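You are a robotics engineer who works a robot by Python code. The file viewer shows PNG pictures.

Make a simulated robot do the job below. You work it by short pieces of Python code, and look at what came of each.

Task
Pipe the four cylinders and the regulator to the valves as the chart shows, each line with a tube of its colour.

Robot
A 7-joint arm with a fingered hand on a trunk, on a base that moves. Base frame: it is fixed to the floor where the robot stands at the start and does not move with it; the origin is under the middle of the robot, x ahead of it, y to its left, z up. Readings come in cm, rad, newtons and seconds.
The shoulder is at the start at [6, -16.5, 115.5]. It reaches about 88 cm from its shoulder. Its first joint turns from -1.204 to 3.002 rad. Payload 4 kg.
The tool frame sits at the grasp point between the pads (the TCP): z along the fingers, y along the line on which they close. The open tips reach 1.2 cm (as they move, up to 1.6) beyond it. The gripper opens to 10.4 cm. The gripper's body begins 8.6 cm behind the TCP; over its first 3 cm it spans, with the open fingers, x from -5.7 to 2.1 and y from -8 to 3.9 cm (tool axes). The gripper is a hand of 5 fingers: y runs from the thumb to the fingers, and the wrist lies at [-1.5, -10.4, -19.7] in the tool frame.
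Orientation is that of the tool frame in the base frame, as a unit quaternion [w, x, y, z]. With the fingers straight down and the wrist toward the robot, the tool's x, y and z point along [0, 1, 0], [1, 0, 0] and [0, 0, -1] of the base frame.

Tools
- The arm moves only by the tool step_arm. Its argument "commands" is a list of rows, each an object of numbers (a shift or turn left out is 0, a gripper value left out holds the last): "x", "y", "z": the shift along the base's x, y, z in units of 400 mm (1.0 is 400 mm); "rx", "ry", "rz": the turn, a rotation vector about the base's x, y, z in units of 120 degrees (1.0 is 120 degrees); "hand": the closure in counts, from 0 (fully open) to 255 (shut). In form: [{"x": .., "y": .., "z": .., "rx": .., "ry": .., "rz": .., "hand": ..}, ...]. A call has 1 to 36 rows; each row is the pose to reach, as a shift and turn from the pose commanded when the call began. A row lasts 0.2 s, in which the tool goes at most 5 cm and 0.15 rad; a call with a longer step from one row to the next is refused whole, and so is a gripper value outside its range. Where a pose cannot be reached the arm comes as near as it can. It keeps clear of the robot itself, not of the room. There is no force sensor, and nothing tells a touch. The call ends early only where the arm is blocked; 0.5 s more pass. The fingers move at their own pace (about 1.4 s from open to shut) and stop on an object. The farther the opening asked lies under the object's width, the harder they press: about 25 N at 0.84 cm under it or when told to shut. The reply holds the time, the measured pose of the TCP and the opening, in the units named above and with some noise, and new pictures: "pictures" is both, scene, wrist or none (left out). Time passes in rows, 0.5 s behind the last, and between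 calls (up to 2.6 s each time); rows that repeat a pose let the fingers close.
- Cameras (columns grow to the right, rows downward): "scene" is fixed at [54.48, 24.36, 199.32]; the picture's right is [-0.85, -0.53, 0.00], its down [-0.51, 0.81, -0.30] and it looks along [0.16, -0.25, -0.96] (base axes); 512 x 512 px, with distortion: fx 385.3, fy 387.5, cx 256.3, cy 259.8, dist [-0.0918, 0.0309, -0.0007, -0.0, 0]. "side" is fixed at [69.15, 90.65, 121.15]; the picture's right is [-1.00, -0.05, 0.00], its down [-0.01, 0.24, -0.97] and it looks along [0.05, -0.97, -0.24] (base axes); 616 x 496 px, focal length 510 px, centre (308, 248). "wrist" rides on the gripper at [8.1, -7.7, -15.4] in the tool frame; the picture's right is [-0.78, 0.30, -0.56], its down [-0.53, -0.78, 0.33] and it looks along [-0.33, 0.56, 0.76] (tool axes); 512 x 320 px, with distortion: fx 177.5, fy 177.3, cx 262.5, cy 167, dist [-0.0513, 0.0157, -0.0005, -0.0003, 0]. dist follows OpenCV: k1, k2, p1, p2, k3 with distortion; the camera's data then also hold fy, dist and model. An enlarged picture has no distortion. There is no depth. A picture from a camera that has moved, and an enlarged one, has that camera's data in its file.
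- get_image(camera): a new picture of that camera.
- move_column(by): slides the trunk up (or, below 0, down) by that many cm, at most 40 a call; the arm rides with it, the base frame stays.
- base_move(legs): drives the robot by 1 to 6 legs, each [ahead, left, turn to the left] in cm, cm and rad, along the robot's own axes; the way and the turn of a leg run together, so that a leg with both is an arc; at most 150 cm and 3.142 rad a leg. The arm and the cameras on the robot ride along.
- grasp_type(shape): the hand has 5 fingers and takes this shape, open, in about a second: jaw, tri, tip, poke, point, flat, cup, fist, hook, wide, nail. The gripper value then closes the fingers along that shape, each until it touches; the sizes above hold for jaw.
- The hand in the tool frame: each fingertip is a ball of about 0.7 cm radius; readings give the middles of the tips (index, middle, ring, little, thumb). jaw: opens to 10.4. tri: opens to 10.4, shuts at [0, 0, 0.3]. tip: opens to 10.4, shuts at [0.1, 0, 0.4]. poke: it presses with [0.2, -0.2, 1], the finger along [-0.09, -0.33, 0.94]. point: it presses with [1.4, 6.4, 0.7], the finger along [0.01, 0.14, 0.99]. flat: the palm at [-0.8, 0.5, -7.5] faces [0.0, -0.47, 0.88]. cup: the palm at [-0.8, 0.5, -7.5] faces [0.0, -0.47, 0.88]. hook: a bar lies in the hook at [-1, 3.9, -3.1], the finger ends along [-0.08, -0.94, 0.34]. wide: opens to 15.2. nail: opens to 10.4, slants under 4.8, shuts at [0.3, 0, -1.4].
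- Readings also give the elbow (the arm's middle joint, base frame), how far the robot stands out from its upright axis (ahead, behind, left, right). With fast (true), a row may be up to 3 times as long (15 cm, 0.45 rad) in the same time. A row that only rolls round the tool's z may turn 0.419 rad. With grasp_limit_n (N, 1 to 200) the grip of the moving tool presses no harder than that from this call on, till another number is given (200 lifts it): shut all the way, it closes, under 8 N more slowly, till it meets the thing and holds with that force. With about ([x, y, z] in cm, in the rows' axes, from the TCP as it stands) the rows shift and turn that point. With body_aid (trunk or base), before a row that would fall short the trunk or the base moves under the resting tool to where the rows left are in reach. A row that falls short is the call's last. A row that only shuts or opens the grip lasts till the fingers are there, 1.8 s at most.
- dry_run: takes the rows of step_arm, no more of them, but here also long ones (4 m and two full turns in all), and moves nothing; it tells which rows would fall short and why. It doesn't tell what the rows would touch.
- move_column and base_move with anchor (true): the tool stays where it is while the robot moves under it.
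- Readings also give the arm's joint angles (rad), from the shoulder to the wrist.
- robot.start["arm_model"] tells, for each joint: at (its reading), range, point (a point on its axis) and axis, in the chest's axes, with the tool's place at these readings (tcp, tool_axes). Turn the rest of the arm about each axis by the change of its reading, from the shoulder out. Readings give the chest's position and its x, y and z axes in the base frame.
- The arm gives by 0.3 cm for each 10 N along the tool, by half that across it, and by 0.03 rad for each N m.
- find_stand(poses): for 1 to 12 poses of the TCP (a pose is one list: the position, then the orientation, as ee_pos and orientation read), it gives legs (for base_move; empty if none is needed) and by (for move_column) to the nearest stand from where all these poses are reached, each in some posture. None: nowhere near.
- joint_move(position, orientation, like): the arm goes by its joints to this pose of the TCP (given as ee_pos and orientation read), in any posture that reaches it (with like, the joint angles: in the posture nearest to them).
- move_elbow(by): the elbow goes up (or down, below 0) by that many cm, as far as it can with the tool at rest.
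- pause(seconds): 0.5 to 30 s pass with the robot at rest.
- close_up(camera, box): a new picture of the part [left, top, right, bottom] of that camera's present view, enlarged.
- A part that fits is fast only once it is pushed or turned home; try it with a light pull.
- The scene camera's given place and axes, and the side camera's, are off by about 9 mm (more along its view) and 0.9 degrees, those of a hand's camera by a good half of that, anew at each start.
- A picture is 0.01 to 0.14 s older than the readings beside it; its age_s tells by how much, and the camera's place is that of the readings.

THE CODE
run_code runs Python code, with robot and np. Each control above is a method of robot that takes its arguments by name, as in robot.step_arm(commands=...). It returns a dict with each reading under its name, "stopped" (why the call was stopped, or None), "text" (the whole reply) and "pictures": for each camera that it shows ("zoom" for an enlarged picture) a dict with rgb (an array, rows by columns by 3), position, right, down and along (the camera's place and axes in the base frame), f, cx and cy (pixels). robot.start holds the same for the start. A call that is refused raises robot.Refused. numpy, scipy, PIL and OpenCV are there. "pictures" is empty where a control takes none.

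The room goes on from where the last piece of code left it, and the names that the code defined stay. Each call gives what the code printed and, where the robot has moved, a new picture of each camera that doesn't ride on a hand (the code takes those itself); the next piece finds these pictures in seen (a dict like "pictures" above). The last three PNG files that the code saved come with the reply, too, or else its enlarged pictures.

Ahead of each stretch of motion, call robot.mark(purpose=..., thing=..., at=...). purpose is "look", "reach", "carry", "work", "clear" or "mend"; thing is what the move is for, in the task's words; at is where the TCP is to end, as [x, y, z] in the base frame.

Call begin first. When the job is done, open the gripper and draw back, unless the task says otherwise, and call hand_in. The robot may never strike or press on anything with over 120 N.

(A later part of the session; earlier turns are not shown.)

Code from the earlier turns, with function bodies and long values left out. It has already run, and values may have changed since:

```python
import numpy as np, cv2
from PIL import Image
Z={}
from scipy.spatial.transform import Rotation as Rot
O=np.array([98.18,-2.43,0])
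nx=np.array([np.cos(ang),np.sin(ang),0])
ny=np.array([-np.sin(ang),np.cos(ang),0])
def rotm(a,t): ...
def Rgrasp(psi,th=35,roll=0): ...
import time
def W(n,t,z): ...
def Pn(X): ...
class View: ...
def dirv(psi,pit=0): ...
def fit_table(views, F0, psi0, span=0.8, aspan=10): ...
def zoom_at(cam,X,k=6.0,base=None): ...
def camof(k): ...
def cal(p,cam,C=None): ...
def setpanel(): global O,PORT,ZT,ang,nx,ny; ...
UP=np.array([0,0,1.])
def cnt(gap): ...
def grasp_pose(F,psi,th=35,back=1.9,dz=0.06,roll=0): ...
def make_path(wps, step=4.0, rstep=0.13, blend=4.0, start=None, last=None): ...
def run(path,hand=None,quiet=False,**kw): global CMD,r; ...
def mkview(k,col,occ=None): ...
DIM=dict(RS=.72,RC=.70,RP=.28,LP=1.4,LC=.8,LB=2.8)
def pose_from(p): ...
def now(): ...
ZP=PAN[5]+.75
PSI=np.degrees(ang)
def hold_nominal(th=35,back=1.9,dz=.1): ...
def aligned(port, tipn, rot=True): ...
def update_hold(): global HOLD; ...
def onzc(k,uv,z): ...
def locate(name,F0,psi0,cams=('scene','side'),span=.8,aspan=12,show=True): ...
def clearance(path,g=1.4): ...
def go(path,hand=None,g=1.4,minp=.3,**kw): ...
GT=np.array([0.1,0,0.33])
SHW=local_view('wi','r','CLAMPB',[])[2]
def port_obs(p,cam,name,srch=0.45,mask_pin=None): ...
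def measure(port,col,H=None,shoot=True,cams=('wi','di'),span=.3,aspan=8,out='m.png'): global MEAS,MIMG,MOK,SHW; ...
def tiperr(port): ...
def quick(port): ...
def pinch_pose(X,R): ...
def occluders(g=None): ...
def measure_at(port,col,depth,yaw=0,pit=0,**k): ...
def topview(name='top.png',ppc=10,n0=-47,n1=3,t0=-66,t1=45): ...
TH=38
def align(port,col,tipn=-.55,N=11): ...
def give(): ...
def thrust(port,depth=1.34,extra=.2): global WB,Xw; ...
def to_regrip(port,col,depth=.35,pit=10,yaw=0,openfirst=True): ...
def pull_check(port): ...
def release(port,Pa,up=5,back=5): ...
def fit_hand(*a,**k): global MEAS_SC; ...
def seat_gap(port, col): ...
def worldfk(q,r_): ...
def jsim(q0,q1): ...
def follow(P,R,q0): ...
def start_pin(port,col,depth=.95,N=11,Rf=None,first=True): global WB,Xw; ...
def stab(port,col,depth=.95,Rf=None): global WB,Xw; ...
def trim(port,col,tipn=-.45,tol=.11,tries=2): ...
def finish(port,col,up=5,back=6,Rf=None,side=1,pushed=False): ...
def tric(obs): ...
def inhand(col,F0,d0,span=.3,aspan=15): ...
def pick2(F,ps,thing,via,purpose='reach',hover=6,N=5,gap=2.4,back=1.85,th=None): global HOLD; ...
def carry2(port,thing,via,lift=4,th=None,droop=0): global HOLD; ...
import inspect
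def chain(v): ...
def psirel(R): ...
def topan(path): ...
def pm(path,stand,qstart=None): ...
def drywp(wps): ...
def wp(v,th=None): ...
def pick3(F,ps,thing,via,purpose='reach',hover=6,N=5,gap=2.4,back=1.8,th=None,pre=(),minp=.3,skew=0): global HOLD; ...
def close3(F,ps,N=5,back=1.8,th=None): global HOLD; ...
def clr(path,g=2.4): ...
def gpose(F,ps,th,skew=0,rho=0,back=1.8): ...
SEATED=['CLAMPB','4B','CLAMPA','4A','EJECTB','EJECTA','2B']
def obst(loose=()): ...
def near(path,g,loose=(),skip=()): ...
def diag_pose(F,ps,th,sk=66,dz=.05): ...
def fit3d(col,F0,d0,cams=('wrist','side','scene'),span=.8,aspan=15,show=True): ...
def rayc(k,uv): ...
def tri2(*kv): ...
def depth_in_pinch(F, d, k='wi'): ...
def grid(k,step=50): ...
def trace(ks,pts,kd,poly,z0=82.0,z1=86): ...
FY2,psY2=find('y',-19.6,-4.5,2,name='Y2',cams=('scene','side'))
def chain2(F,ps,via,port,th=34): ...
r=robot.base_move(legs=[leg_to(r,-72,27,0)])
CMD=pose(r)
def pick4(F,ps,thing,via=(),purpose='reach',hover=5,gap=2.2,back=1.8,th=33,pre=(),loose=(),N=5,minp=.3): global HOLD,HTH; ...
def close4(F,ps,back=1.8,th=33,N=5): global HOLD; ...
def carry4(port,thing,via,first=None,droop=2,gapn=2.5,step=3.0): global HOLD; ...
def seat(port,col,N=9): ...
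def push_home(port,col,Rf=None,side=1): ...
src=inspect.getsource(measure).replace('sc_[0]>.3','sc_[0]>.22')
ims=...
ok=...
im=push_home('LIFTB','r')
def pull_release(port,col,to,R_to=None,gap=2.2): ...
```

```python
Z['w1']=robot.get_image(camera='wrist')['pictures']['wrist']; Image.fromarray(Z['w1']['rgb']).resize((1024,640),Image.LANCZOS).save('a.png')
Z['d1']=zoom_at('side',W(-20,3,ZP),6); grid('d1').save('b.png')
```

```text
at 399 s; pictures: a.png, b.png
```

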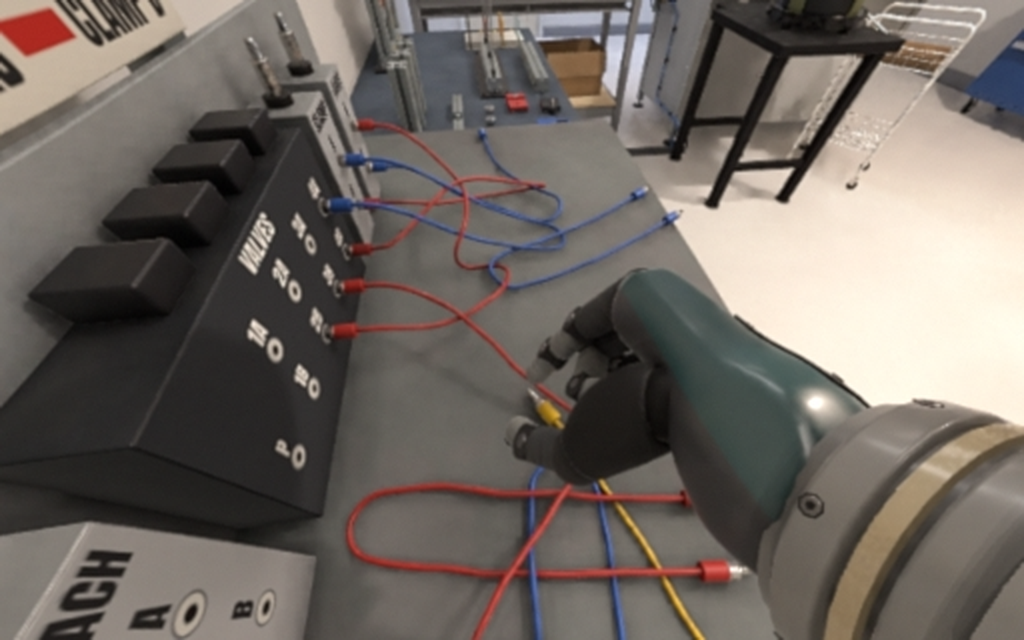

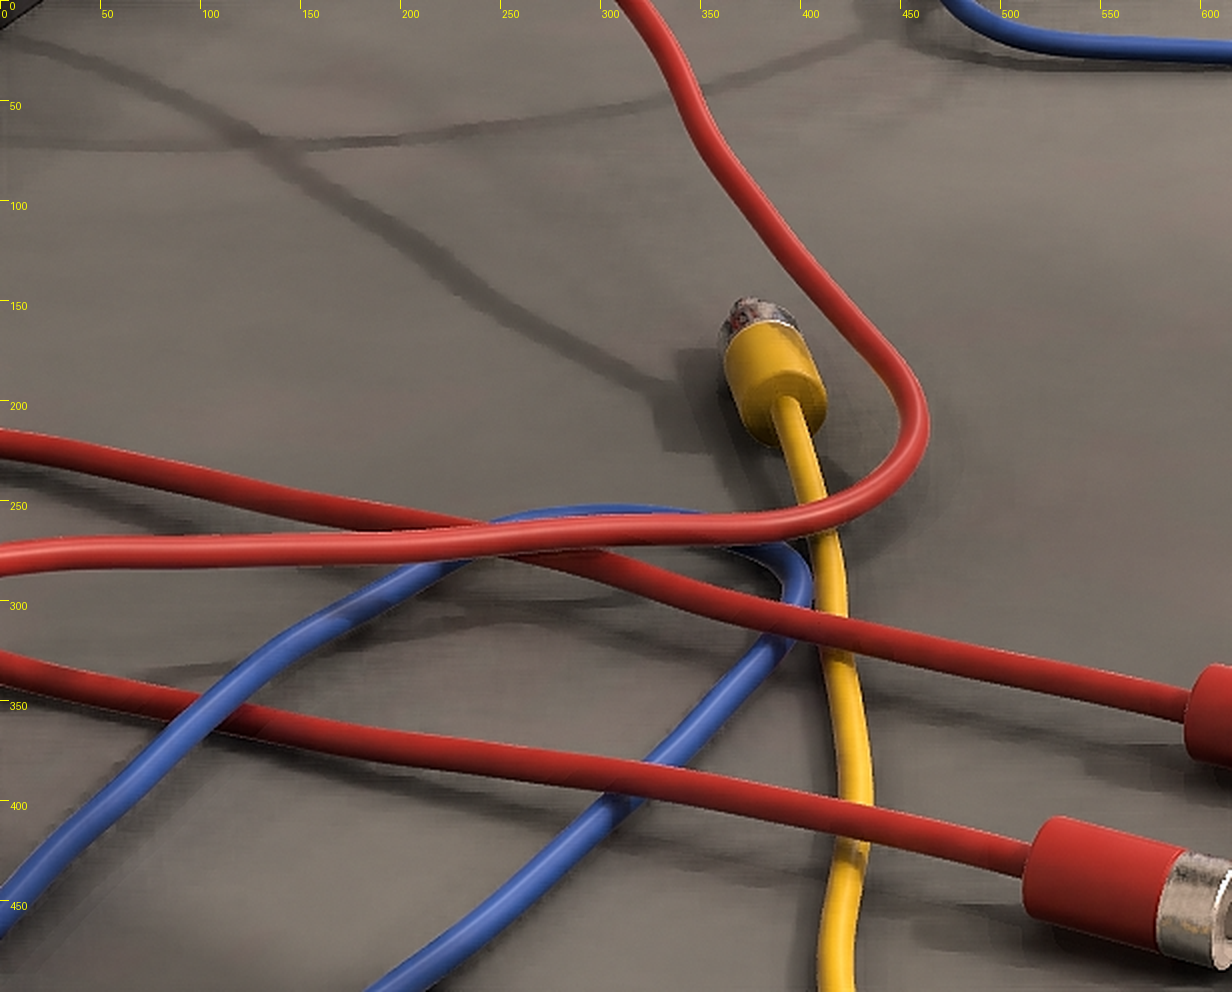

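```python
Z['w2']=zoom_at('wrist',W(-19,-5,83),5); grid('w2').save('a.png')
Z['s1']=zoom_at('scene',W(-19,-5,83),14); grid('s1').save('b.png')
```

```text
at 399 s; pictures: a.png, b.png
```

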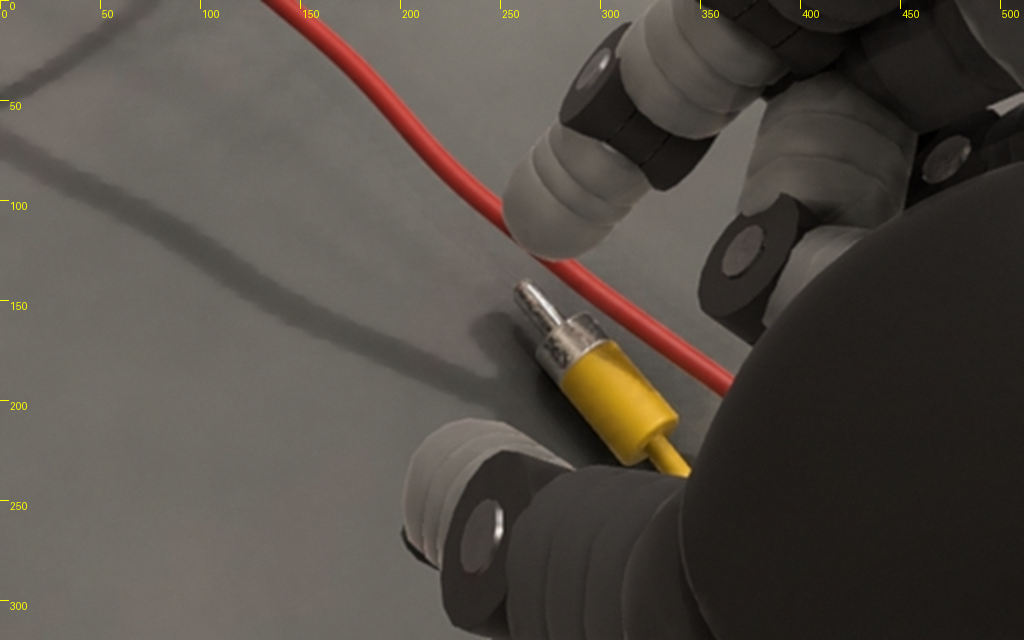

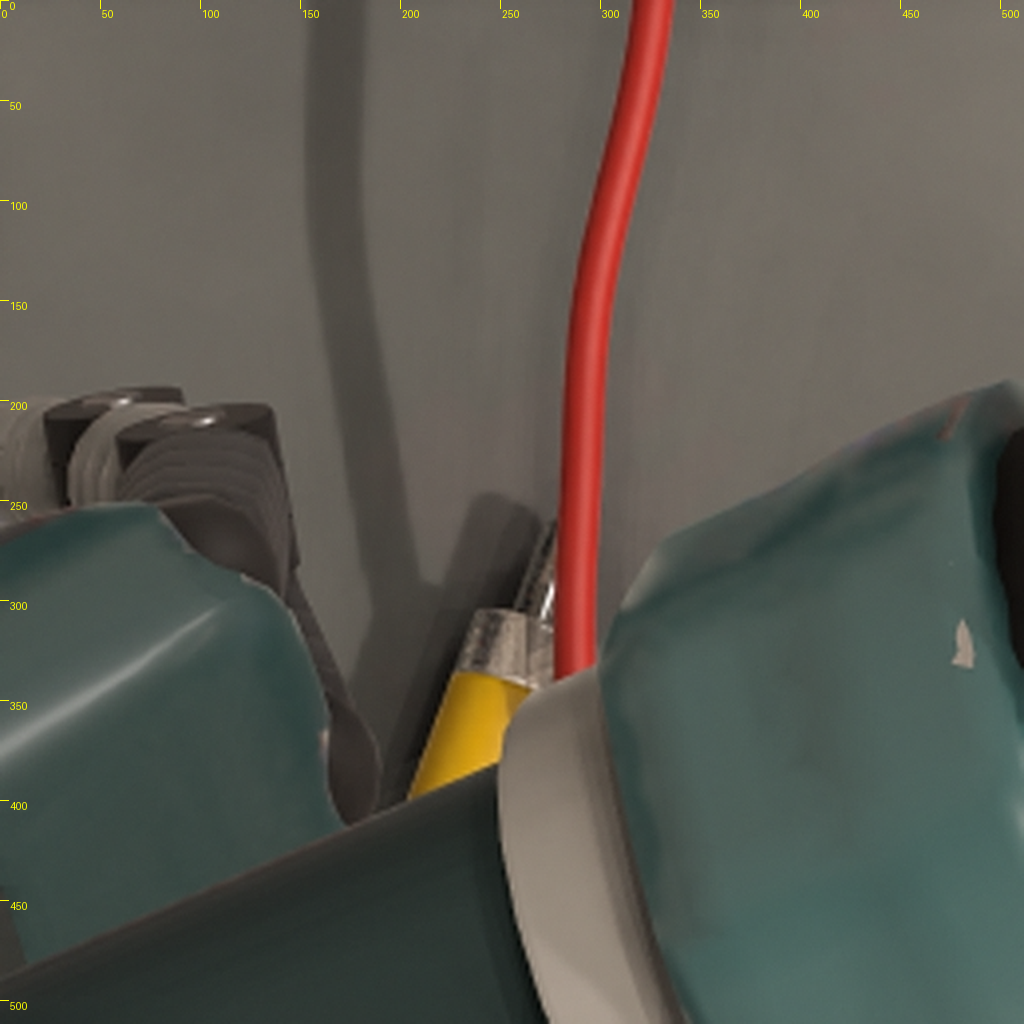

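```python
COLOR='y'
FY2,psY2,_=locate('Y2',FY2,psY2,('wrist','side'),.5,6,show=False); psY2=(psY2-PSI+180)%360-180+PSI
d_=dirv(psY2); l_=np.cross(UP,d_)
S_=trace('w2',[(200,57),(230,90),(280,133),(305,153),(335,173),(362,193)],'d1',[(320,0),(335,25),(345,50),(360,85),(385,115),(420,155),(450,185),(457,215),(445,240)],82.3,86.5)
for X in S_: print('along %.2f left %.2f z %.2f'%((X-FY2)@d_,(X-FY2)@l_,X[2]))
S2=trace('s1',[(296,200),(291,260),(288,320)],'d1',[(320,0),(335,25),(345,50),(360,85),(385,115),(420,155),(450,185),(457,215),(445,240)],82.3,86.5)
```

```text
Y2 [-19.39  -4.67  82.64] psi -58.1 score 0.28
(200, 57) [-16.88 -10.22  83.1 ] 0.3
(230, 90) [-17.91  -7.93  83.88] 0.2
(280, 133) [-19.62  -5.68  83.88] 0.3
(305, 153) [-20.46  -4.73  83.76] 0.3
(335, 173) [-21.52  -3.89  83.38] 0.3
(362, 193) [-22.4   -2.95  83.3 ] 0.1
along 6.04 left -0.80 z 83.10
along 3.55 left -0.46 z 83.88
along 0.74 left -0.73 z 83.88
along -0.51 left -0.94 z 83.76
along -1.78 left -1.40 z 83.38
along -3.05 left -1.65 z 83.30
(296, 200) [-18.39  -6.6   84.42] 0.3
(291, 260) [-19.33  -5.6   84.24] 0.3
(288, 320) [-20.27  -4.64  84.02] 0.3
at 399 s; pictures: 1152_zoom.png, 1153_zoom.png
```

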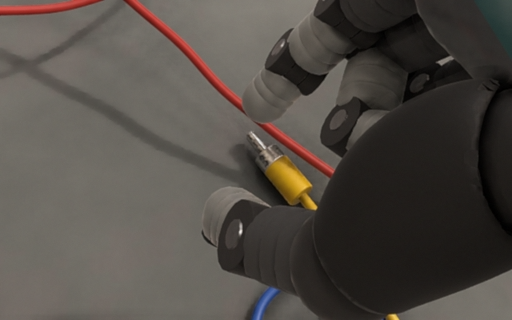

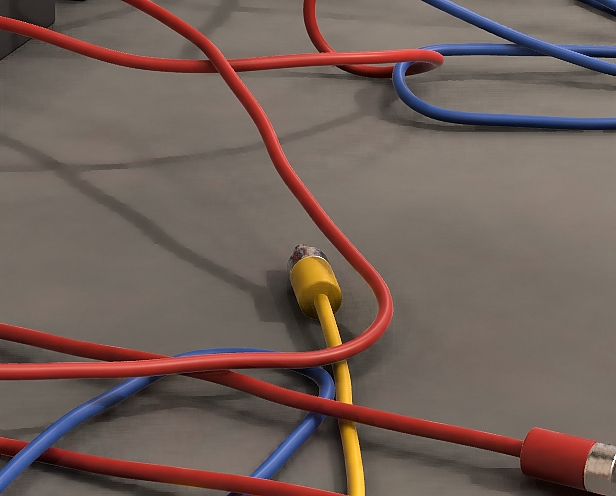

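```python
thg=30; gp=2.0
Pg,Rg=grasp_pose(FY2,psY2,thg,1.8,.05); HTH=thg
A1=Pg+d_*4.5+l_*3.3; A2=Pg+d_*4.4+UP*.42; 
robot.mark(purpose='reach',thing='free yellow plug, for P',at=Pg.round(1).tolist())
path=make_path([(A1+UP*5,Rg),(A1+UP*.45,Rg),(A2,Rg),(Pg+d_*.6+UP*.4,Rg)],step=2.6,rstep=.135,blend=1.2)+[(Pg+UP*.3,Rg),(Pg,Rg)]
near(path,gp,[('Y2',(FY2,psY2))]); go(path,cnt(gp),gp); time.sleep(.15)
Image.fromarray(np.hstack([zoom_at('wrist',FY2-d_,4)['rgb'],zoom_at('side',FY2-2*d_,9)['rgb'][88:408]])).save('a.png')
```

```text
near: {'Y2': (0.3, 4, 9)}
clear: panel [6.1, 17.0, 5.0] bench [1.1, 1.0, 12.0]
t 402.4 TCP(n,t,z) [-20.47  -2.69  83.19] gap 1.89 q [1.571, 0.623, -2.08, 1.492, -1.74, 1.841, 0.513] elb [-38.  -8. 115.] H 116.11 stopped None | err [0.07 0.23 0.26] [-0.06 -0.14 -0.03]
at 402 s; pictures: scene, side, a.png
```

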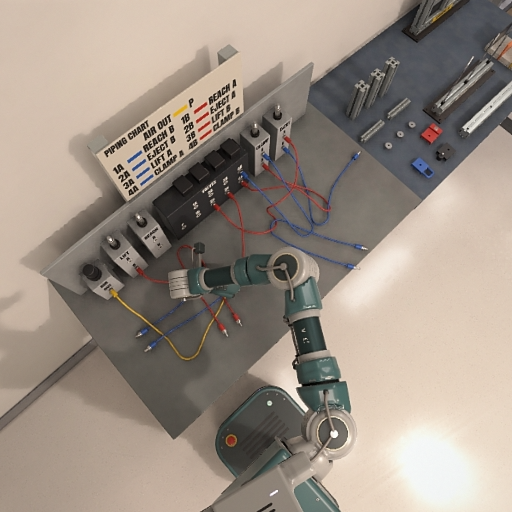

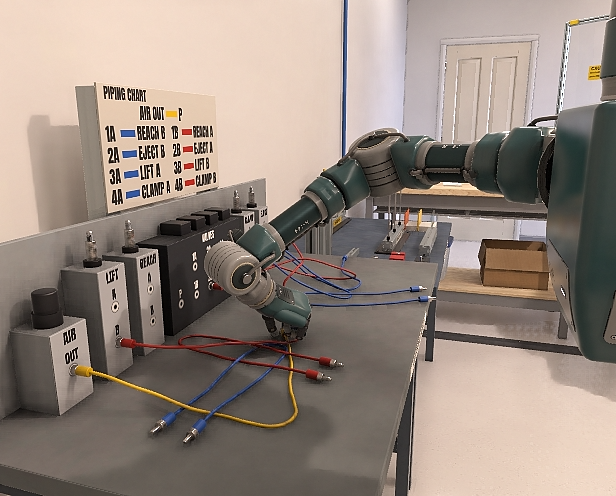

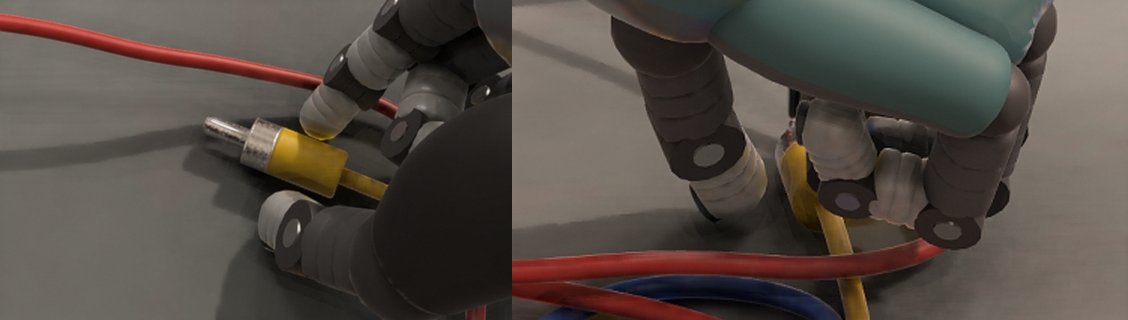

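```python
Z['wl']=zoom_at('wrist',FY2,5); v=mkview('wl','y',occluders()); F3,ps3,s_=fit_table([v],FY2,psY2,.6,12); C_=CMD[0]+CMD[1]@GT
al,la=(F3-C_)@d_-1.8,(F3-1.8*dirv(ps3)-C_)@l_; print('along %.2f left %.2f yaw %.1f'%(al,la,ps3-psY2),s_)
assert s_>.25 and abs(al)<.5 and abs(ps3-psY2)<13
Q=rotm([0,0,1],np.radians(np.clip(ps3-psY2-2,-7,0))); R_=Q@CMD[1]; T=(C_+d_*al*.7+l_*np.clip(la+.1,-.3,.3)-R_@GT,R_)
run([T,T],[cnt(2.0),255],grasp_limit_n=5,quiet=True); print('closed',r['fingertips'][0],r['fingertips'][4])
HOLD=hold_nominal(thg,1.7,.17); HOLD=(HOLD[0]+np.array([0,-.15,0]),HOLD[1]); P0,R0_=CMD
carry4('P','yellow plug to P',via=[(-15,-3.5,86.3,-48),(-9.5,-2,87.8,-16)],first=[(P0+UP*1.5+l_*.9,R0_)],droop=0)
ok=seat('P','y'); print(ok)
```

```text
along -0.02 left -0.07 yaw -3.5 0.42761901746346925
closed [0.11, 1.11, 0.53] [0.11, -1.51, 0.37]
near: {}
clear: panel [2.9, 18.0, 12.0] bench [2.1, 1.0, 0.0]
t 406.2 TCP(n,t,z) [-4.32  0.16 87.86] gap 0.58 q [1.702, 0.627, -2.142, 1.464, -2.215, 1.374, -0.339] elb [-37.  -8. 119.] H 116.08 stopped None | err [ 0.2   0.27 -0.09] [-0.24  0.11  0.01]
tips [0.05, 0.97, 0.38] [0.02, -1.37, 0.34]
P tip [-0.83  0.42  0.09] yaw 1.2 pitch 6.0 | pinch back 1.87 up 0.23 | match [0.82, 0.9] [-0.09  0.19 -0.11] fit [0.426 0.426 0.426]
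P tip [-0.54 -0.04  0.25] yaw 2.9 pitch 3.7 | pinch back 1.82 up 0.30 | match [0.57, 0.89] [0. 0. 0.] fit [0.415 0.414 0.379]
False
at 408 s; pictures: scene, side, m.png, a.png
```

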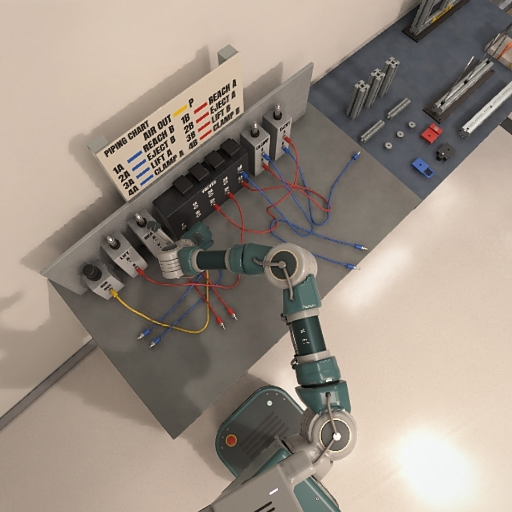

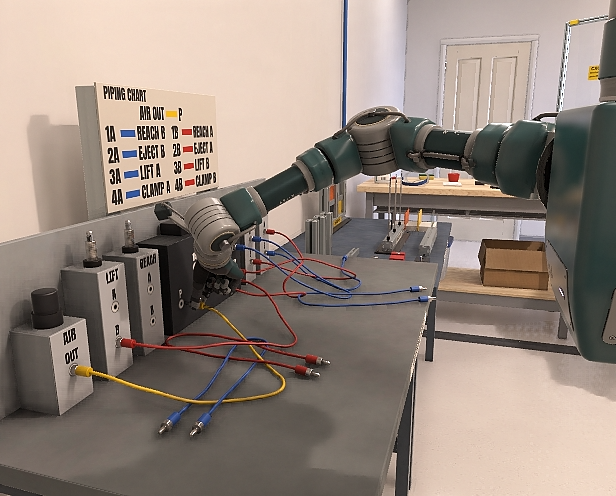

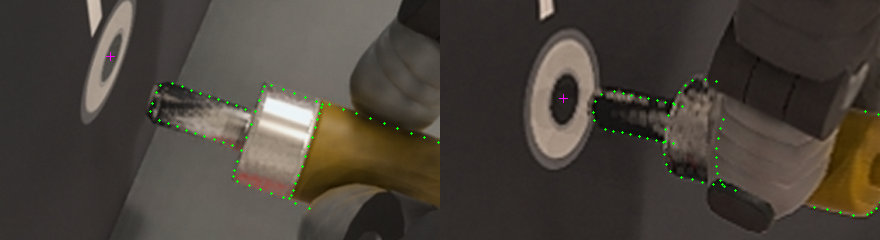

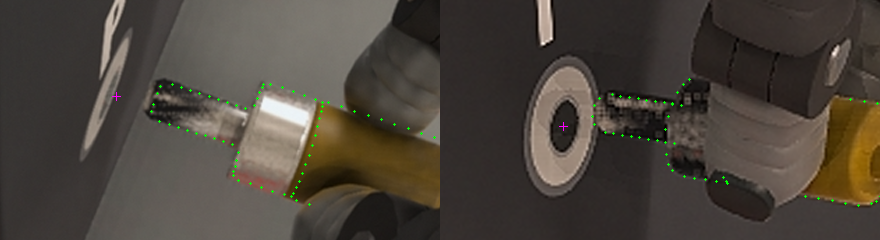

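```python
LASTSH={}
def _lv(k,col,port,occ,pin=None):
    cam=camof(k); q,Xo,c,_=port_obs(Z[k],cam,port,mask_pin=pin); R,o=cal(Z[k],cam); sh=PORT[port]-Xo
    old=LASTSH.get((cam,port))
    if c>.6 or (c>.45 and cam=='wrist' and old is not None and np.linalg.norm(sh-old)<.3): LASTSH[(cam,port)]=sh; c=max(c,.61)
    elif old is not None: sh=old; c=.605 if cam=='side' else c
    else: sh=np.zeros(3)
    return View(Z[k],col,R,o+sh,occ),c,sh
LASTSH[('wrist','P')]=np.array([-.09,.19,-.11])
def trim(port,col,tipn=-.45,tol=.11,tries=2):
    ims=[]
    for i in range(tries):
        e=tiperr(port); F,d=MEAS
        if np.hypot(e[1],e[2])<tol and d@nx>np.cos(np.radians(4.5)): break
        T=aligned(port,min(e[0]+.1,-.4),rot=d@nx<np.cos(np.radians(4))); T=(T[0]+(ny*np.clip(e[1]*.35,-.08,.08)+UP*np.clip(e[2]*.35,-.08,.08)),T[1])
        run([T] if d@nx>np.cos(.13) else make_path([T],step=1,rstep=.13),quiet=True); measure(port,col,out=None,span=.2,aspan=4); update_hold(); ims.append(MIMG)
        if not MOK: break
    e=tiperr(port); return MOK and np.hypot(e[1],e[2])<tol*1.3,ims
def resume(port,col):
    measure(port,col,span=.3,aspan=6,out=None); ims=[MIMG]; ok=False
    if MOK: update_hold(); ok,i2=trim(port,col); ims+=i2
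    if ok: ok=stab(port,col); ims.append(MIMG)
    Image.fromarray(np.vstack(ims[-3:])).save('a.png'); return ok
print(resume('P','y'))
```

```text
P tip [-0.6  -0.11  0.21] yaw -0.3 pitch 1.9 | pinch back 1.88 up 0.24 | match [0.61, 0.89] [-0.12  0.01 -0.01] fit [0.47  0.47  0.469]
P tip [-0.5  -0.06  0.09] yaw -2.3 pitch 4.6 | pinch back 1.88 up 0.27 | match [0.61, 0.89] [-0.04  0.05 -0.02] fit [0.466 0.461 0.46 ]
P tip [-0.44 -0.24  0.29] yaw -3.0 pitch 0.1 | pinch back 1.67 up 0.09 | match [0.47, 0.89] [-0.04  0.05 -0.02] fit [0.165 0.165 0.165]
False
at 413 s; pictures: scene, side, a.png
```

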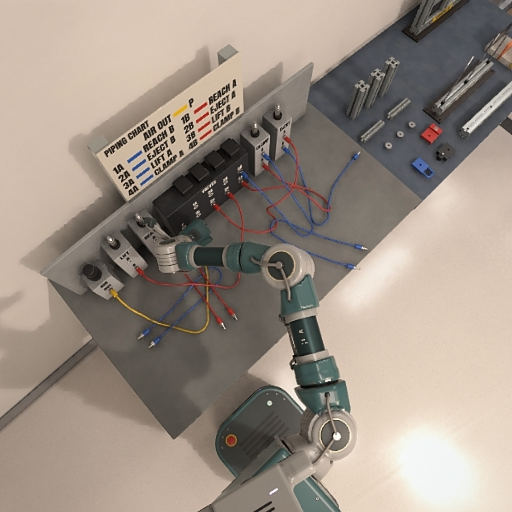

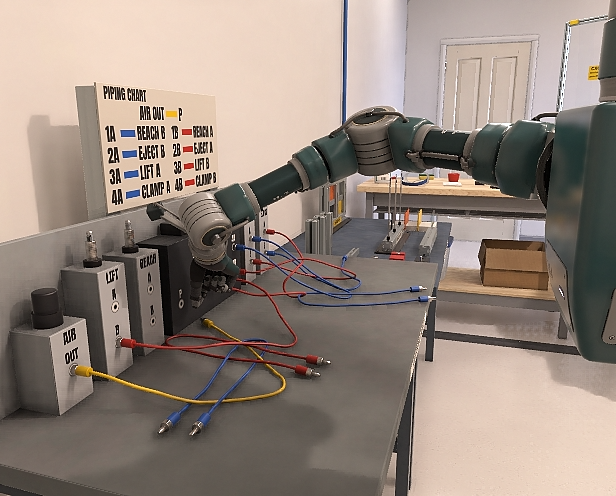

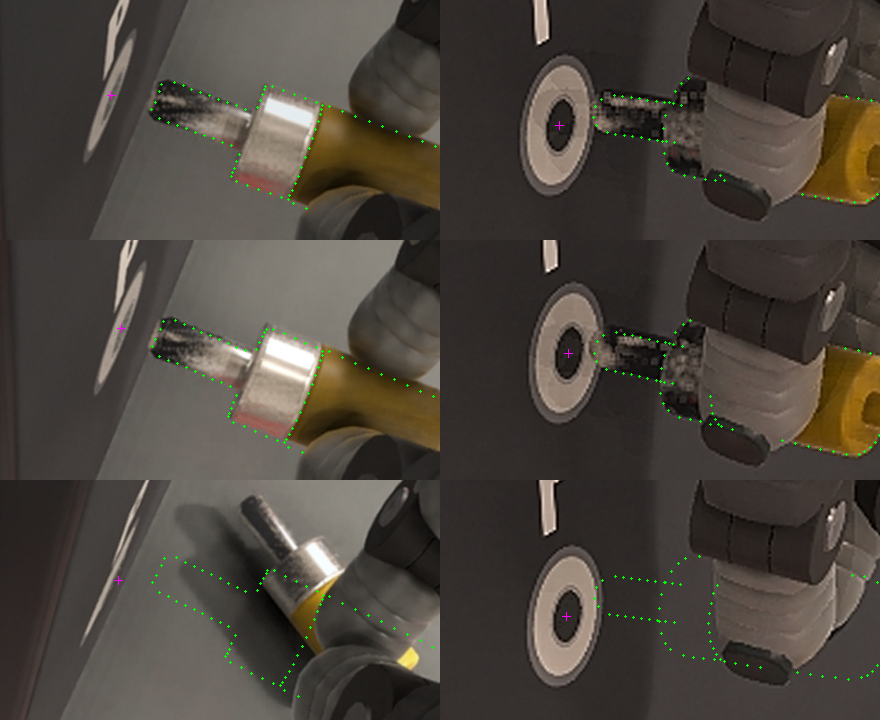

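```python
print(Pn(CMD[0]),psirel(CMD[1]),np.degrees(np.arccos(-CMD[1][2,2])))
Z['w2']=zoom_at('wrist',W(-4,0,83),3); grid('w2').save('a.png')
Image.fromarray(zoom_at('side',W(-14,4,83),3.5)['rgb']).save('b.png')
F,ps,_=locate('Y2',W(-2.7,-1.2,ZP),PSI-42,('side',),1.5,20,show=True)
```

```text
[-3.894 -0.448 88.404] 1.1158061790288514 19.434312563357693
Y2 [-3.71 -1.94 82.64] psi -27.4 score 0.14
at 413 s; pictures: a.png, b.png, l.png
```

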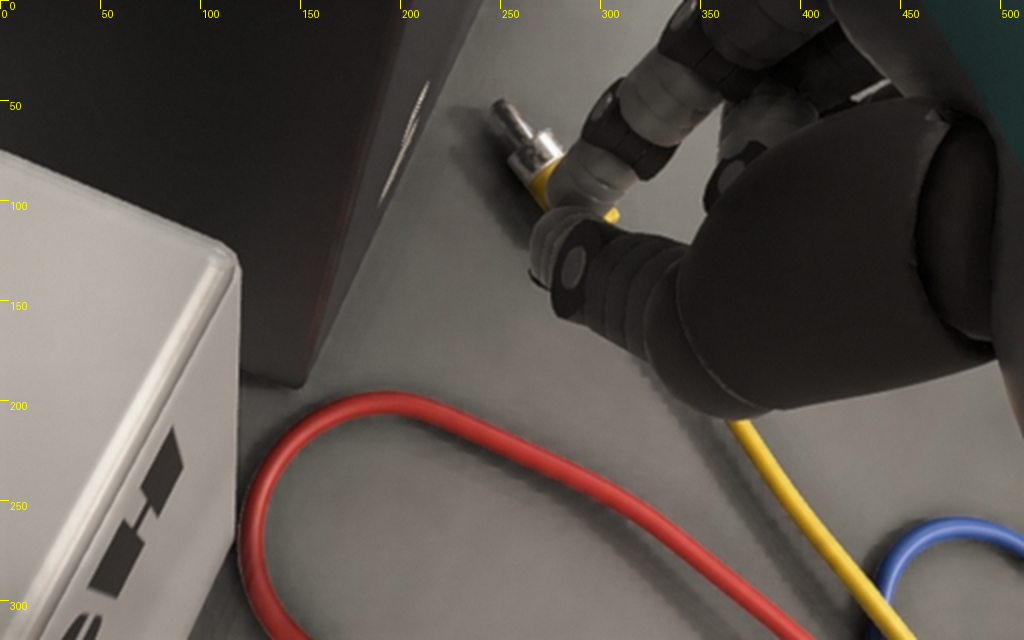

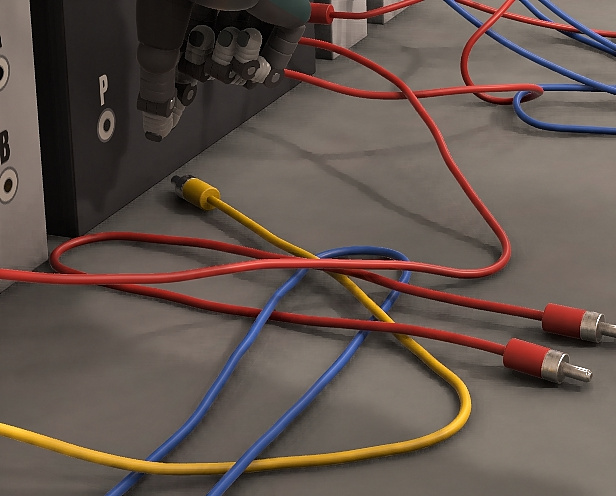

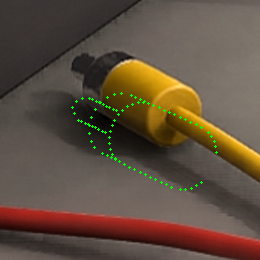

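```python
X_=onzc('w2',(265,73),82.8); print(Pn(X_))
Fq,dq=fit3d('y',X_,dirv(PSI-35,-3),cams=('wrist','side'),span=.5,aspan=12)
psq=np.degrees(np.arctan2(dq[1],dq[0]))
for th in (36,40):
    for sk in (0,5,10):
        T=gpose(Fq,psq,th,sk,0,1.8); print(th,sk,clr([T],2.1))
```

```text
[-2.46  -3.816 82.8  ]
[-2.45 -3.98 82.7 ] psi -30.9 pitch 0.2 [np.float64(0.628), np.float64(0.584)]
36 0 clear: panel [0.0, 18.0, 0.0] bench [1.0, 1.0, 0.0]
36 5 clear: panel [0.8, 18.0, 0.0] bench [1.0, 1.0, 0.0]
36 10 clear: panel [1.5, 18.0, 0.0] bench [1.0, 1.0, 0.0]
40 0 clear: panel [1.1, 18.0, 0.0] bench [0.6, 10.0, 0.0]
40 5 clear: panel [1.9, 18.0, 0.0] bench [0.6, 10.0, 0.0]
40 10 clear: panel [2.7, 18.0, 0.0] bench [0.6, 10.0, 0.0]
at 413 s; pictures: l.png
```

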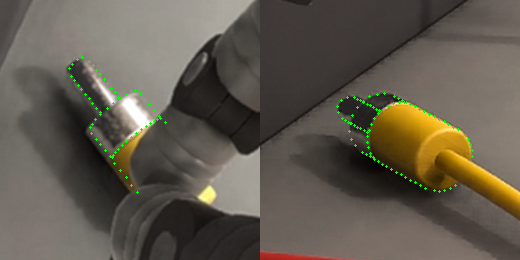

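```python
AIM=dirv(PSI,2.5)
def aligned(port,tipn,rot=True):
    F,d=MEAS; tip=F+DIM['LP']*d
    Q=Rot.align_vectors([AIM],[d])[0].as_matrix() if rot else np.eye(3)
    return PORT[port]+nx*tipn+Q@(CMD[0]-tip),Q@CMD[1]
def trim(port,col,tipn=-.45,tol=.125,tries=2):
    ims=[]
    for i in range(tries):
        e=tiperr(port); F,d=MEAS; rot=d@AIM<np.cos(np.radians(5.5))
        if np.hypot(e[1],e[2])<tol and not rot: break
        T=aligned(port,min(e[0]+.1,-.4),rot=rot); T=(T[0]+(ny*np.clip(e[1]*.35,-.08,.08)+UP*np.clip(e[2]*.35,-.08,.08)),T[1])
        run([T] if d@AIM>np.cos(.13) else make_path([T],step=1,rstep=.13),quiet=True); measure(port,col,out=None,span=.2,aspan=4); update_hold(); ims.append(MIMG)
        if not MOK: break
    e=tiperr(port); return MOK and np.hypot(e[1],e[2])<.16,ims
COLOR='y'; Fq0=np.r_[Fq[:2],ZP]
T0_=(W(-7,-1,88.3),Rgrasp(PSI-10,36)); Pg,Rg=grasp_pose(Fq0,psq,39,1.8,.05)
p_=make_path([T0_,(Pg+UP*3,Rg),(Pg+UP*.8,Rg)],step=3.6,rstep=.135,blend=4); print([clr([x],2.1)[13:20] for x in p_],[round(Pn(P+R@np.array([8.4,-8.2,-16.1]))[2]) for P,R in p_])
pick4(Fq0,psq,'dropped yellow plug, for P',purpose='mend',pre=[T0_],hover=3,gap=2.1,th=39,minp=-2.5)
carry4('P','yellow plug to P',via=[],first=[(CMD[0]+UP*3-nx*.6,CMD[1])],droop=4,gapn=2.4)
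ok=seat('P','y'); print(ok)
```

```text
['[0.2, 1', '[2.1, 1', '[4.0, 1', '[4.4, 1', '[3.2, 1', '[1.7, 1', '[0.8, 1', '[0.8, 1'] [106, 106, 106, 106, 105, 104, 102, 101]
near: {}
clear: panel [0.2, 18.0, 0.0] bench [0.7, 10.0, 9.0]
t 415.5 TCP(n,t,z) [-3.98 -2.84 83.06] gap 2.04 q [1.499, 0.417, -2.091, 1.07, -2.136, 1.574, 0.037] elb [-35.  -1. 113.] H 116.02 stopped None | err [ 0.27 -0.01  0.17] [-0.29 -0.23 -0.07]
at grip: along -0.04 left 0.06 yaw -0.3 score 0.39
closed [0.15, 1.15, 0.48] [0.27, -1.39, 0.39]
near: {}
clear: panel [1.0, 18.0, 0.0] bench [1.7, 10.0, 0.0]
t 418.4 TCP(n,t,z) [-4.13 -0.02 88.04] gap 0.5 q [1.703, 0.644, -2.169, 1.515, -2.3, 1.353, -0.223] elb [-38.  -8. 119.] H 116.0 stopped None | err [0.29 0.06 0.11] [-0.3  -0.08 -0.09]
tips [0.12, 1.08, 0.52] [0.14, -1.29, 0.35]
P tip [-1.17  0.06 -0.14] yaw -1.2 pitch 0.2 | pinch back 1.29 up 0.17 | match [0.87, 0.88] [-0.01  0.09 -0.05] fit [0.452 0.452 0.415]
P tip [-0.52  0.13 -0.12] yaw -2.0 pitch 2.9 | pinch back 1.36 up 0.25 | match [0.86, 0.88] [-0.08  0.06 -0.05] fit [0.401 0.401 0.401]
P tip [-0.4  -0.    0.01] yaw -2.4 pitch 4.8 | pinch back 1.37 up 0.33 | match [0.86, 0.91] [-0.01  0.08 -0.04] fit [0.416 0.416 0.416]
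P tip [ 0.27  0.06 -0.03] yaw -1.8 pitch 9.5 | pinch back 1.70 up 0.06 | match [0.73, 0.6] [-0.23  0.09 -0.12] fit [0.456 0.456 0.456]
True
at 426 s; pictures: scene, side, l.png, m.png, a.png
```

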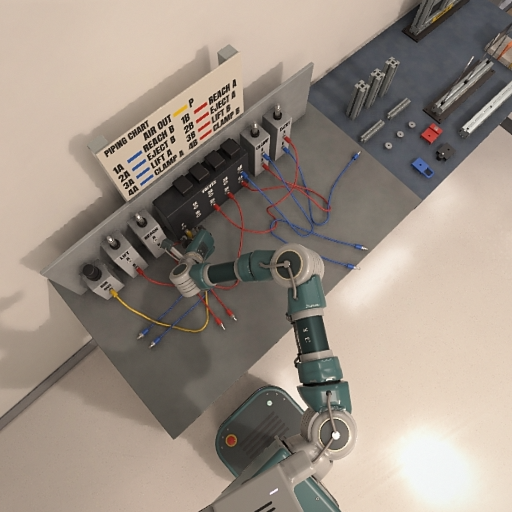

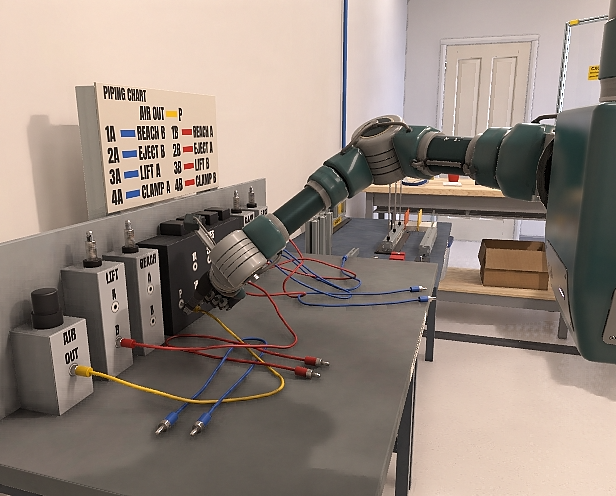

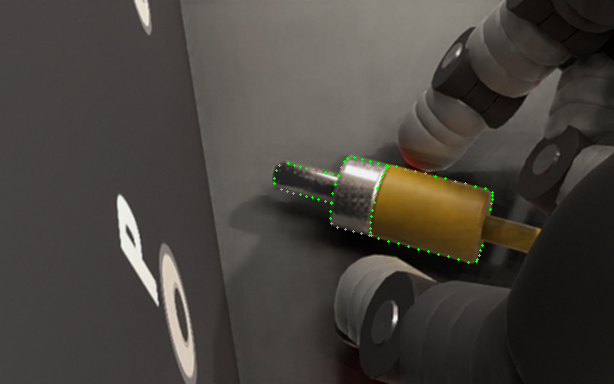

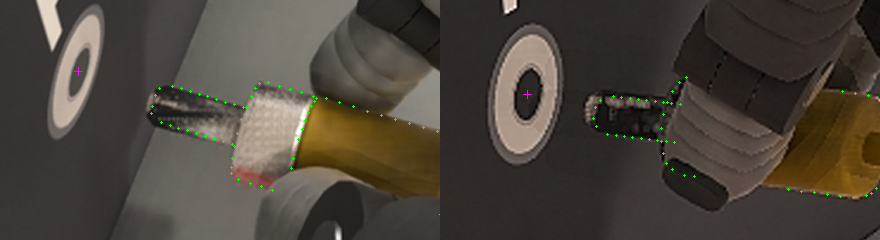

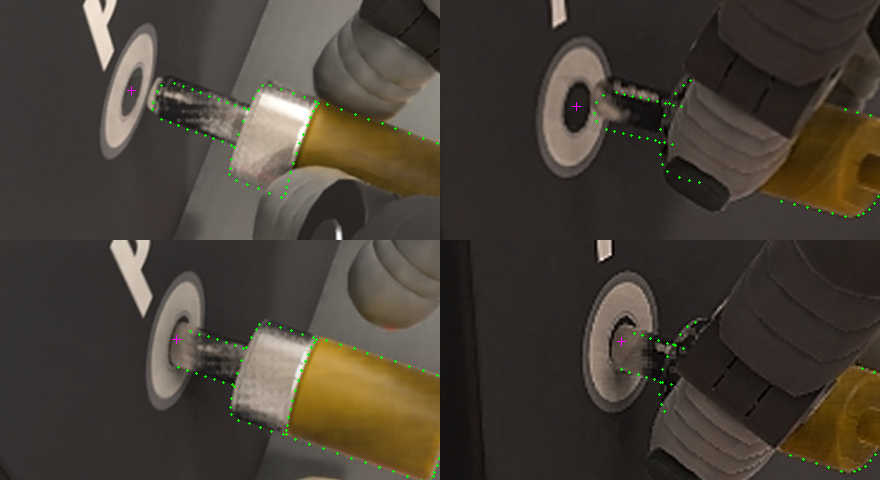

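```python
im=push_home('P','y'); g,s=seat_gap('P','y'); Image.fromarray(im).save('a.png')
```

```text
Traceback (most recent call last):
  File "code185", line 1, in <module>
    im=push_home('P','y'); g,s=seat_gap('P','y'); Image.fromarray(im).save('a.png')
  File "code172", line 10, in push_home
    run(path,[None]*(len(pre)+1)+[255]*6,grasp_limit_n=25,quiet=True); print('lead',Pn(O+g).round(2),r['fingertips'][0],r['fingertips'][4],'err',(Pn(now()[0])-Pn(CMD[0])).round(2))
    ~~~^^^^^^^^^^^^^^^^^^^^^^^^^^^^^^^^^^^^^^^^^^^^^^^^^^^^^^^^^^^^^^
  File "code24", line 56, in run
    r=robot.step_arm(commands=rows_of(pth,h),**kw); CMD=pth[-1]
Refused: row 5 steps farther than a row can; nothing moved
at 426 s; pictures: scene, side
```

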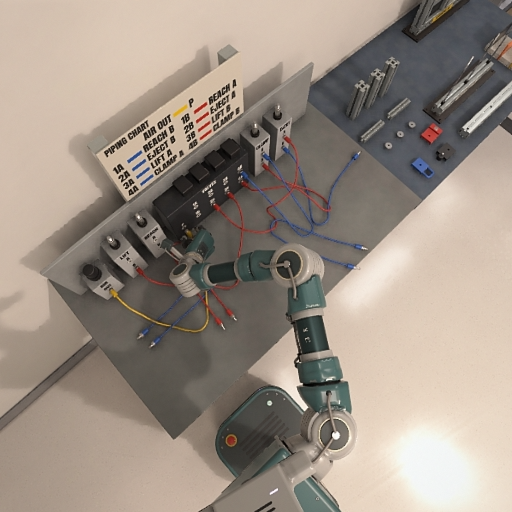

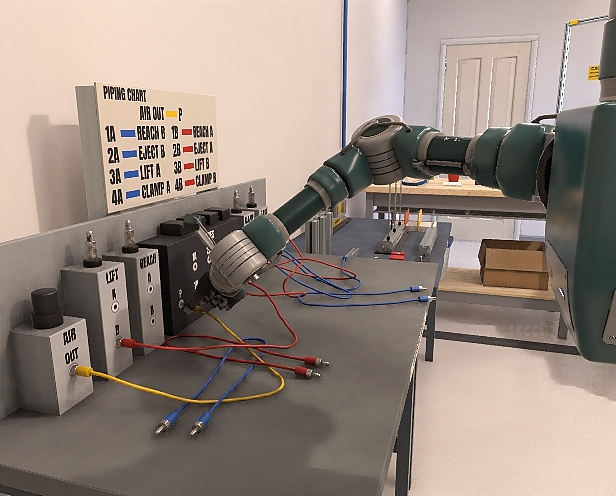

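```python
def push_home(port,col,Rf=None,side=1):
    F,d=MEAS; Rf=Rgrasp(PSI,TH) if Rf is None else Rf
    Q=Rot.align_vectors([nx],[d])[0].as_matrix(); Pm,Rm=pose_from(Z['wi']); off=(Pm+SHW-CMD[0])*.5
    T=pinch_pose(F-2.05*d+UP*.04,Q.T@Rf); T=(T[0]-off,T[1])
    robot.mark(purpose='work',thing='push the plug home in '+port,at=(PORT[port]-nx*2.1).round(1).tolist())
    pre=make_path([T],step=.8,rstep=.12)
    tip=F+DIM['LP']*d; dep=tiperr(port)[0]; A=PORT[port]+nx*dep+Q@(T[0]-tip); g=give(); rem=DIM['LP']-dep
    g=nx*((g@nx)*1.5+.25)+ny*max((g@ny)*1.4+.2,.17)+UP*g[2]*.75
    rv=Rot.from_matrix(Q).as_rotvec(); mid=[((T[0]+A)/2+g*.08,Rot.from_rotvec(rv/2).as_matrix()@T[1])] if np.linalg.norm(rv)>.125 else []
    deep=[(A+g*.5+nx*max(.05,rem-.85),Rf)] if rem>.95 else []
    tail=[T]+mid+[(A+g*.15,Rf)]+deep+[(A+g*.6+nx*max(.05,rem-.8),Rf),(A+g+nx*(rem-.55),Rf),(A+g+nx*(rem-.22),Rf),(A+g+nx*(rem+.15),Rf)]
    run(pre+[T]+tail,[None]*(len(pre)+1)+[255]*len(tail),grasp_limit_n=25,quiet=True); print('lead',Pn(O+g).round(2),r['fingertips'][0],r['fingertips'][4],'err',(Pn(now()[0])-Pn(CMD[0])).round(2))
    return quick(port)
measure_at('P','y',.27,-2,10); assert MEAS_SC>.25 and tiperr('P')[0]>.1
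im=push_home('P','y'); g,s=seat_gap('P','y'); Image.fromarray(im).save('a.png')
```

```text
P tip [ 0.27  0.03 -0.07] yaw -2.1 pitch 9.3 | pinch back 1.70 up 0.09 | match [0.76, 0.6] [-0.23  0.08 -0.11] fit [0.536 0.536 0.536]
lead [0.76 0.65 0.26] [-0.02, 1.2, 0.52] [-0.16, -1.01, 0.26] err [-0.24 -0.49 -0.37]
P stand-off -0.09 (edge 0.18)
at 430 s; pictures: scene, side, m.png, a.png
```

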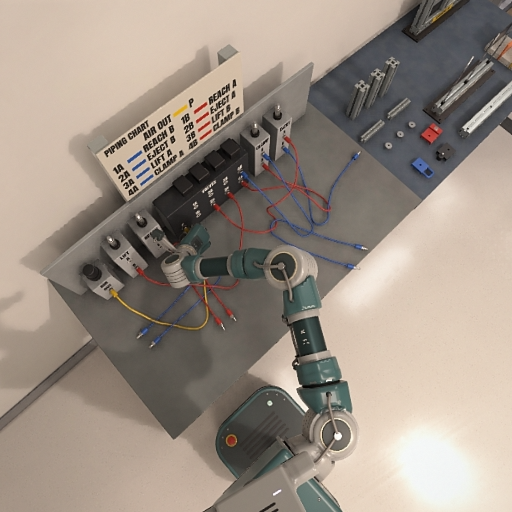

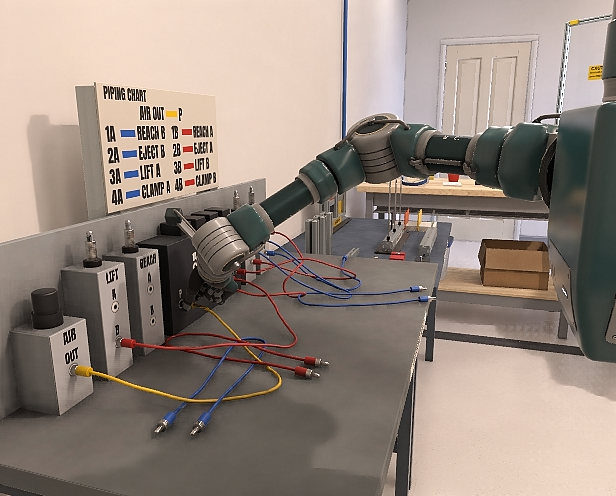

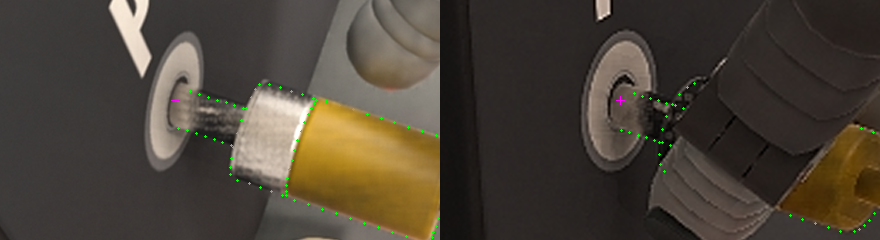

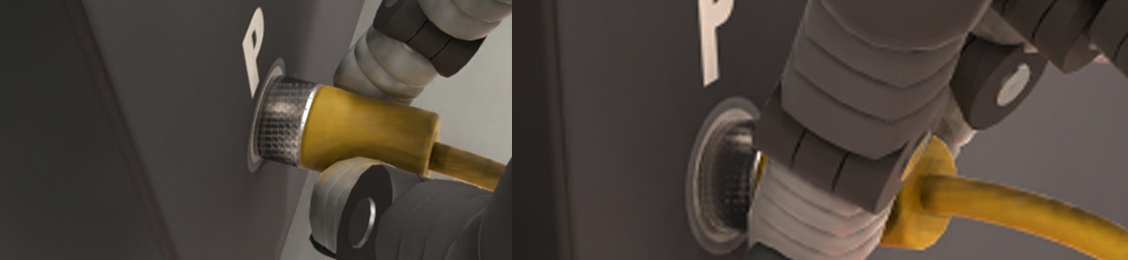

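```python
pull_release('P','y',W(-27,-14,96),Rgrasp(PSI-75,36)); topview()
Image.fromarray(zoom_at('side',W(-18,8,83),3)['rgb']).save('b.png')
```

```text
pull lag [ 0.21  0.01 -0.2 ]
clear: panel [0.8, 0.0, 0.0] bench [5.7, 10.0, 0.0]
P stand-off 0.01 (edge 1.01)
at 434 s; pictures: scene, side, a.png, top.png, b.png
```

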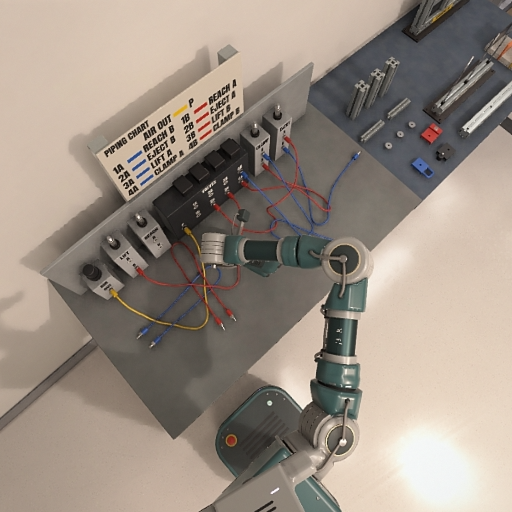

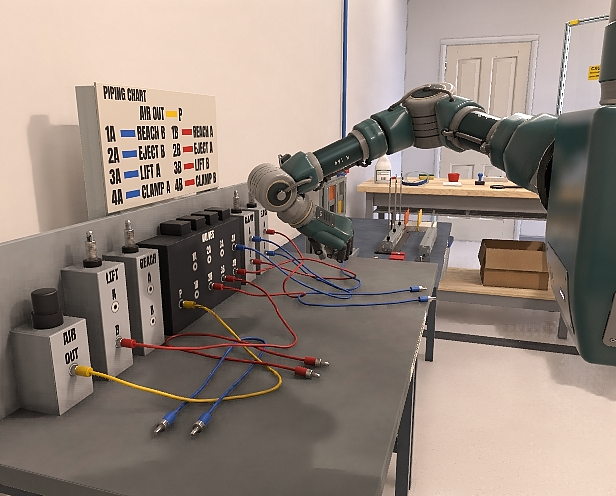

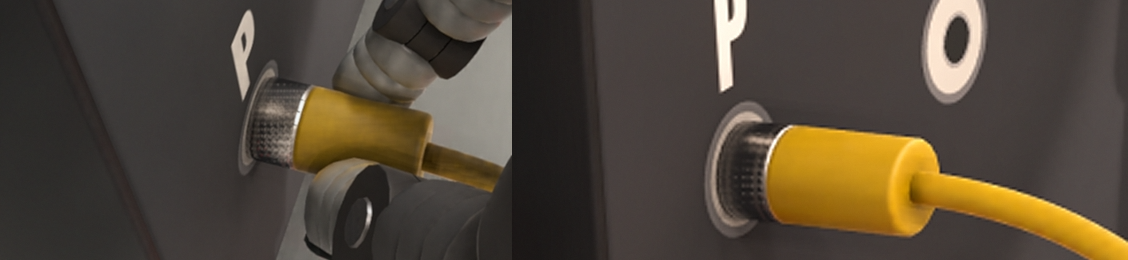

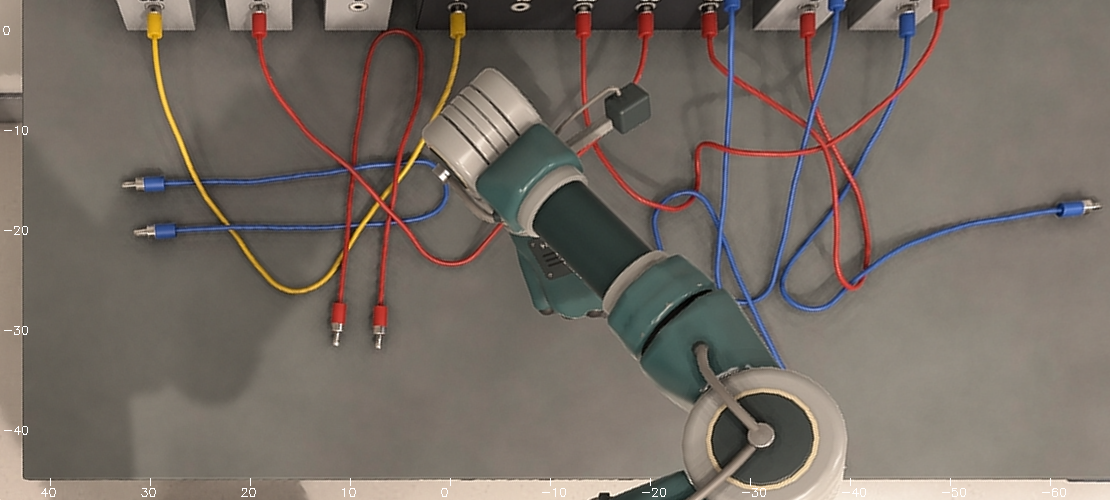

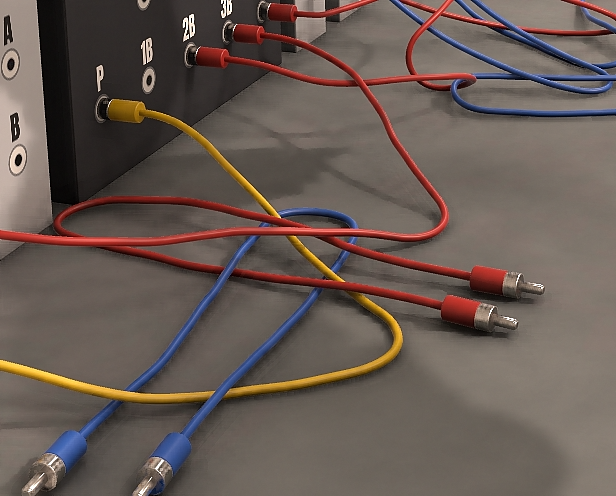

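```python
Z['s1']=zoom_at('scene',W(-17,7,ZP),7); grid('s1').save('a.png')
Z['d1']=zoom_at('side',W(-17,7,ZP),6); grid('d1').save('b.png')
Image.fromarray(np.hstack([zoom_at('scene',W(-18,25,ZP),9)['rgb'][8:504],zoom_at('side',W(-18,25,ZP),6)['rgb']])).save('c.png')
```

```text
at 434 s; pictures: a.png, b.png, c.png
```

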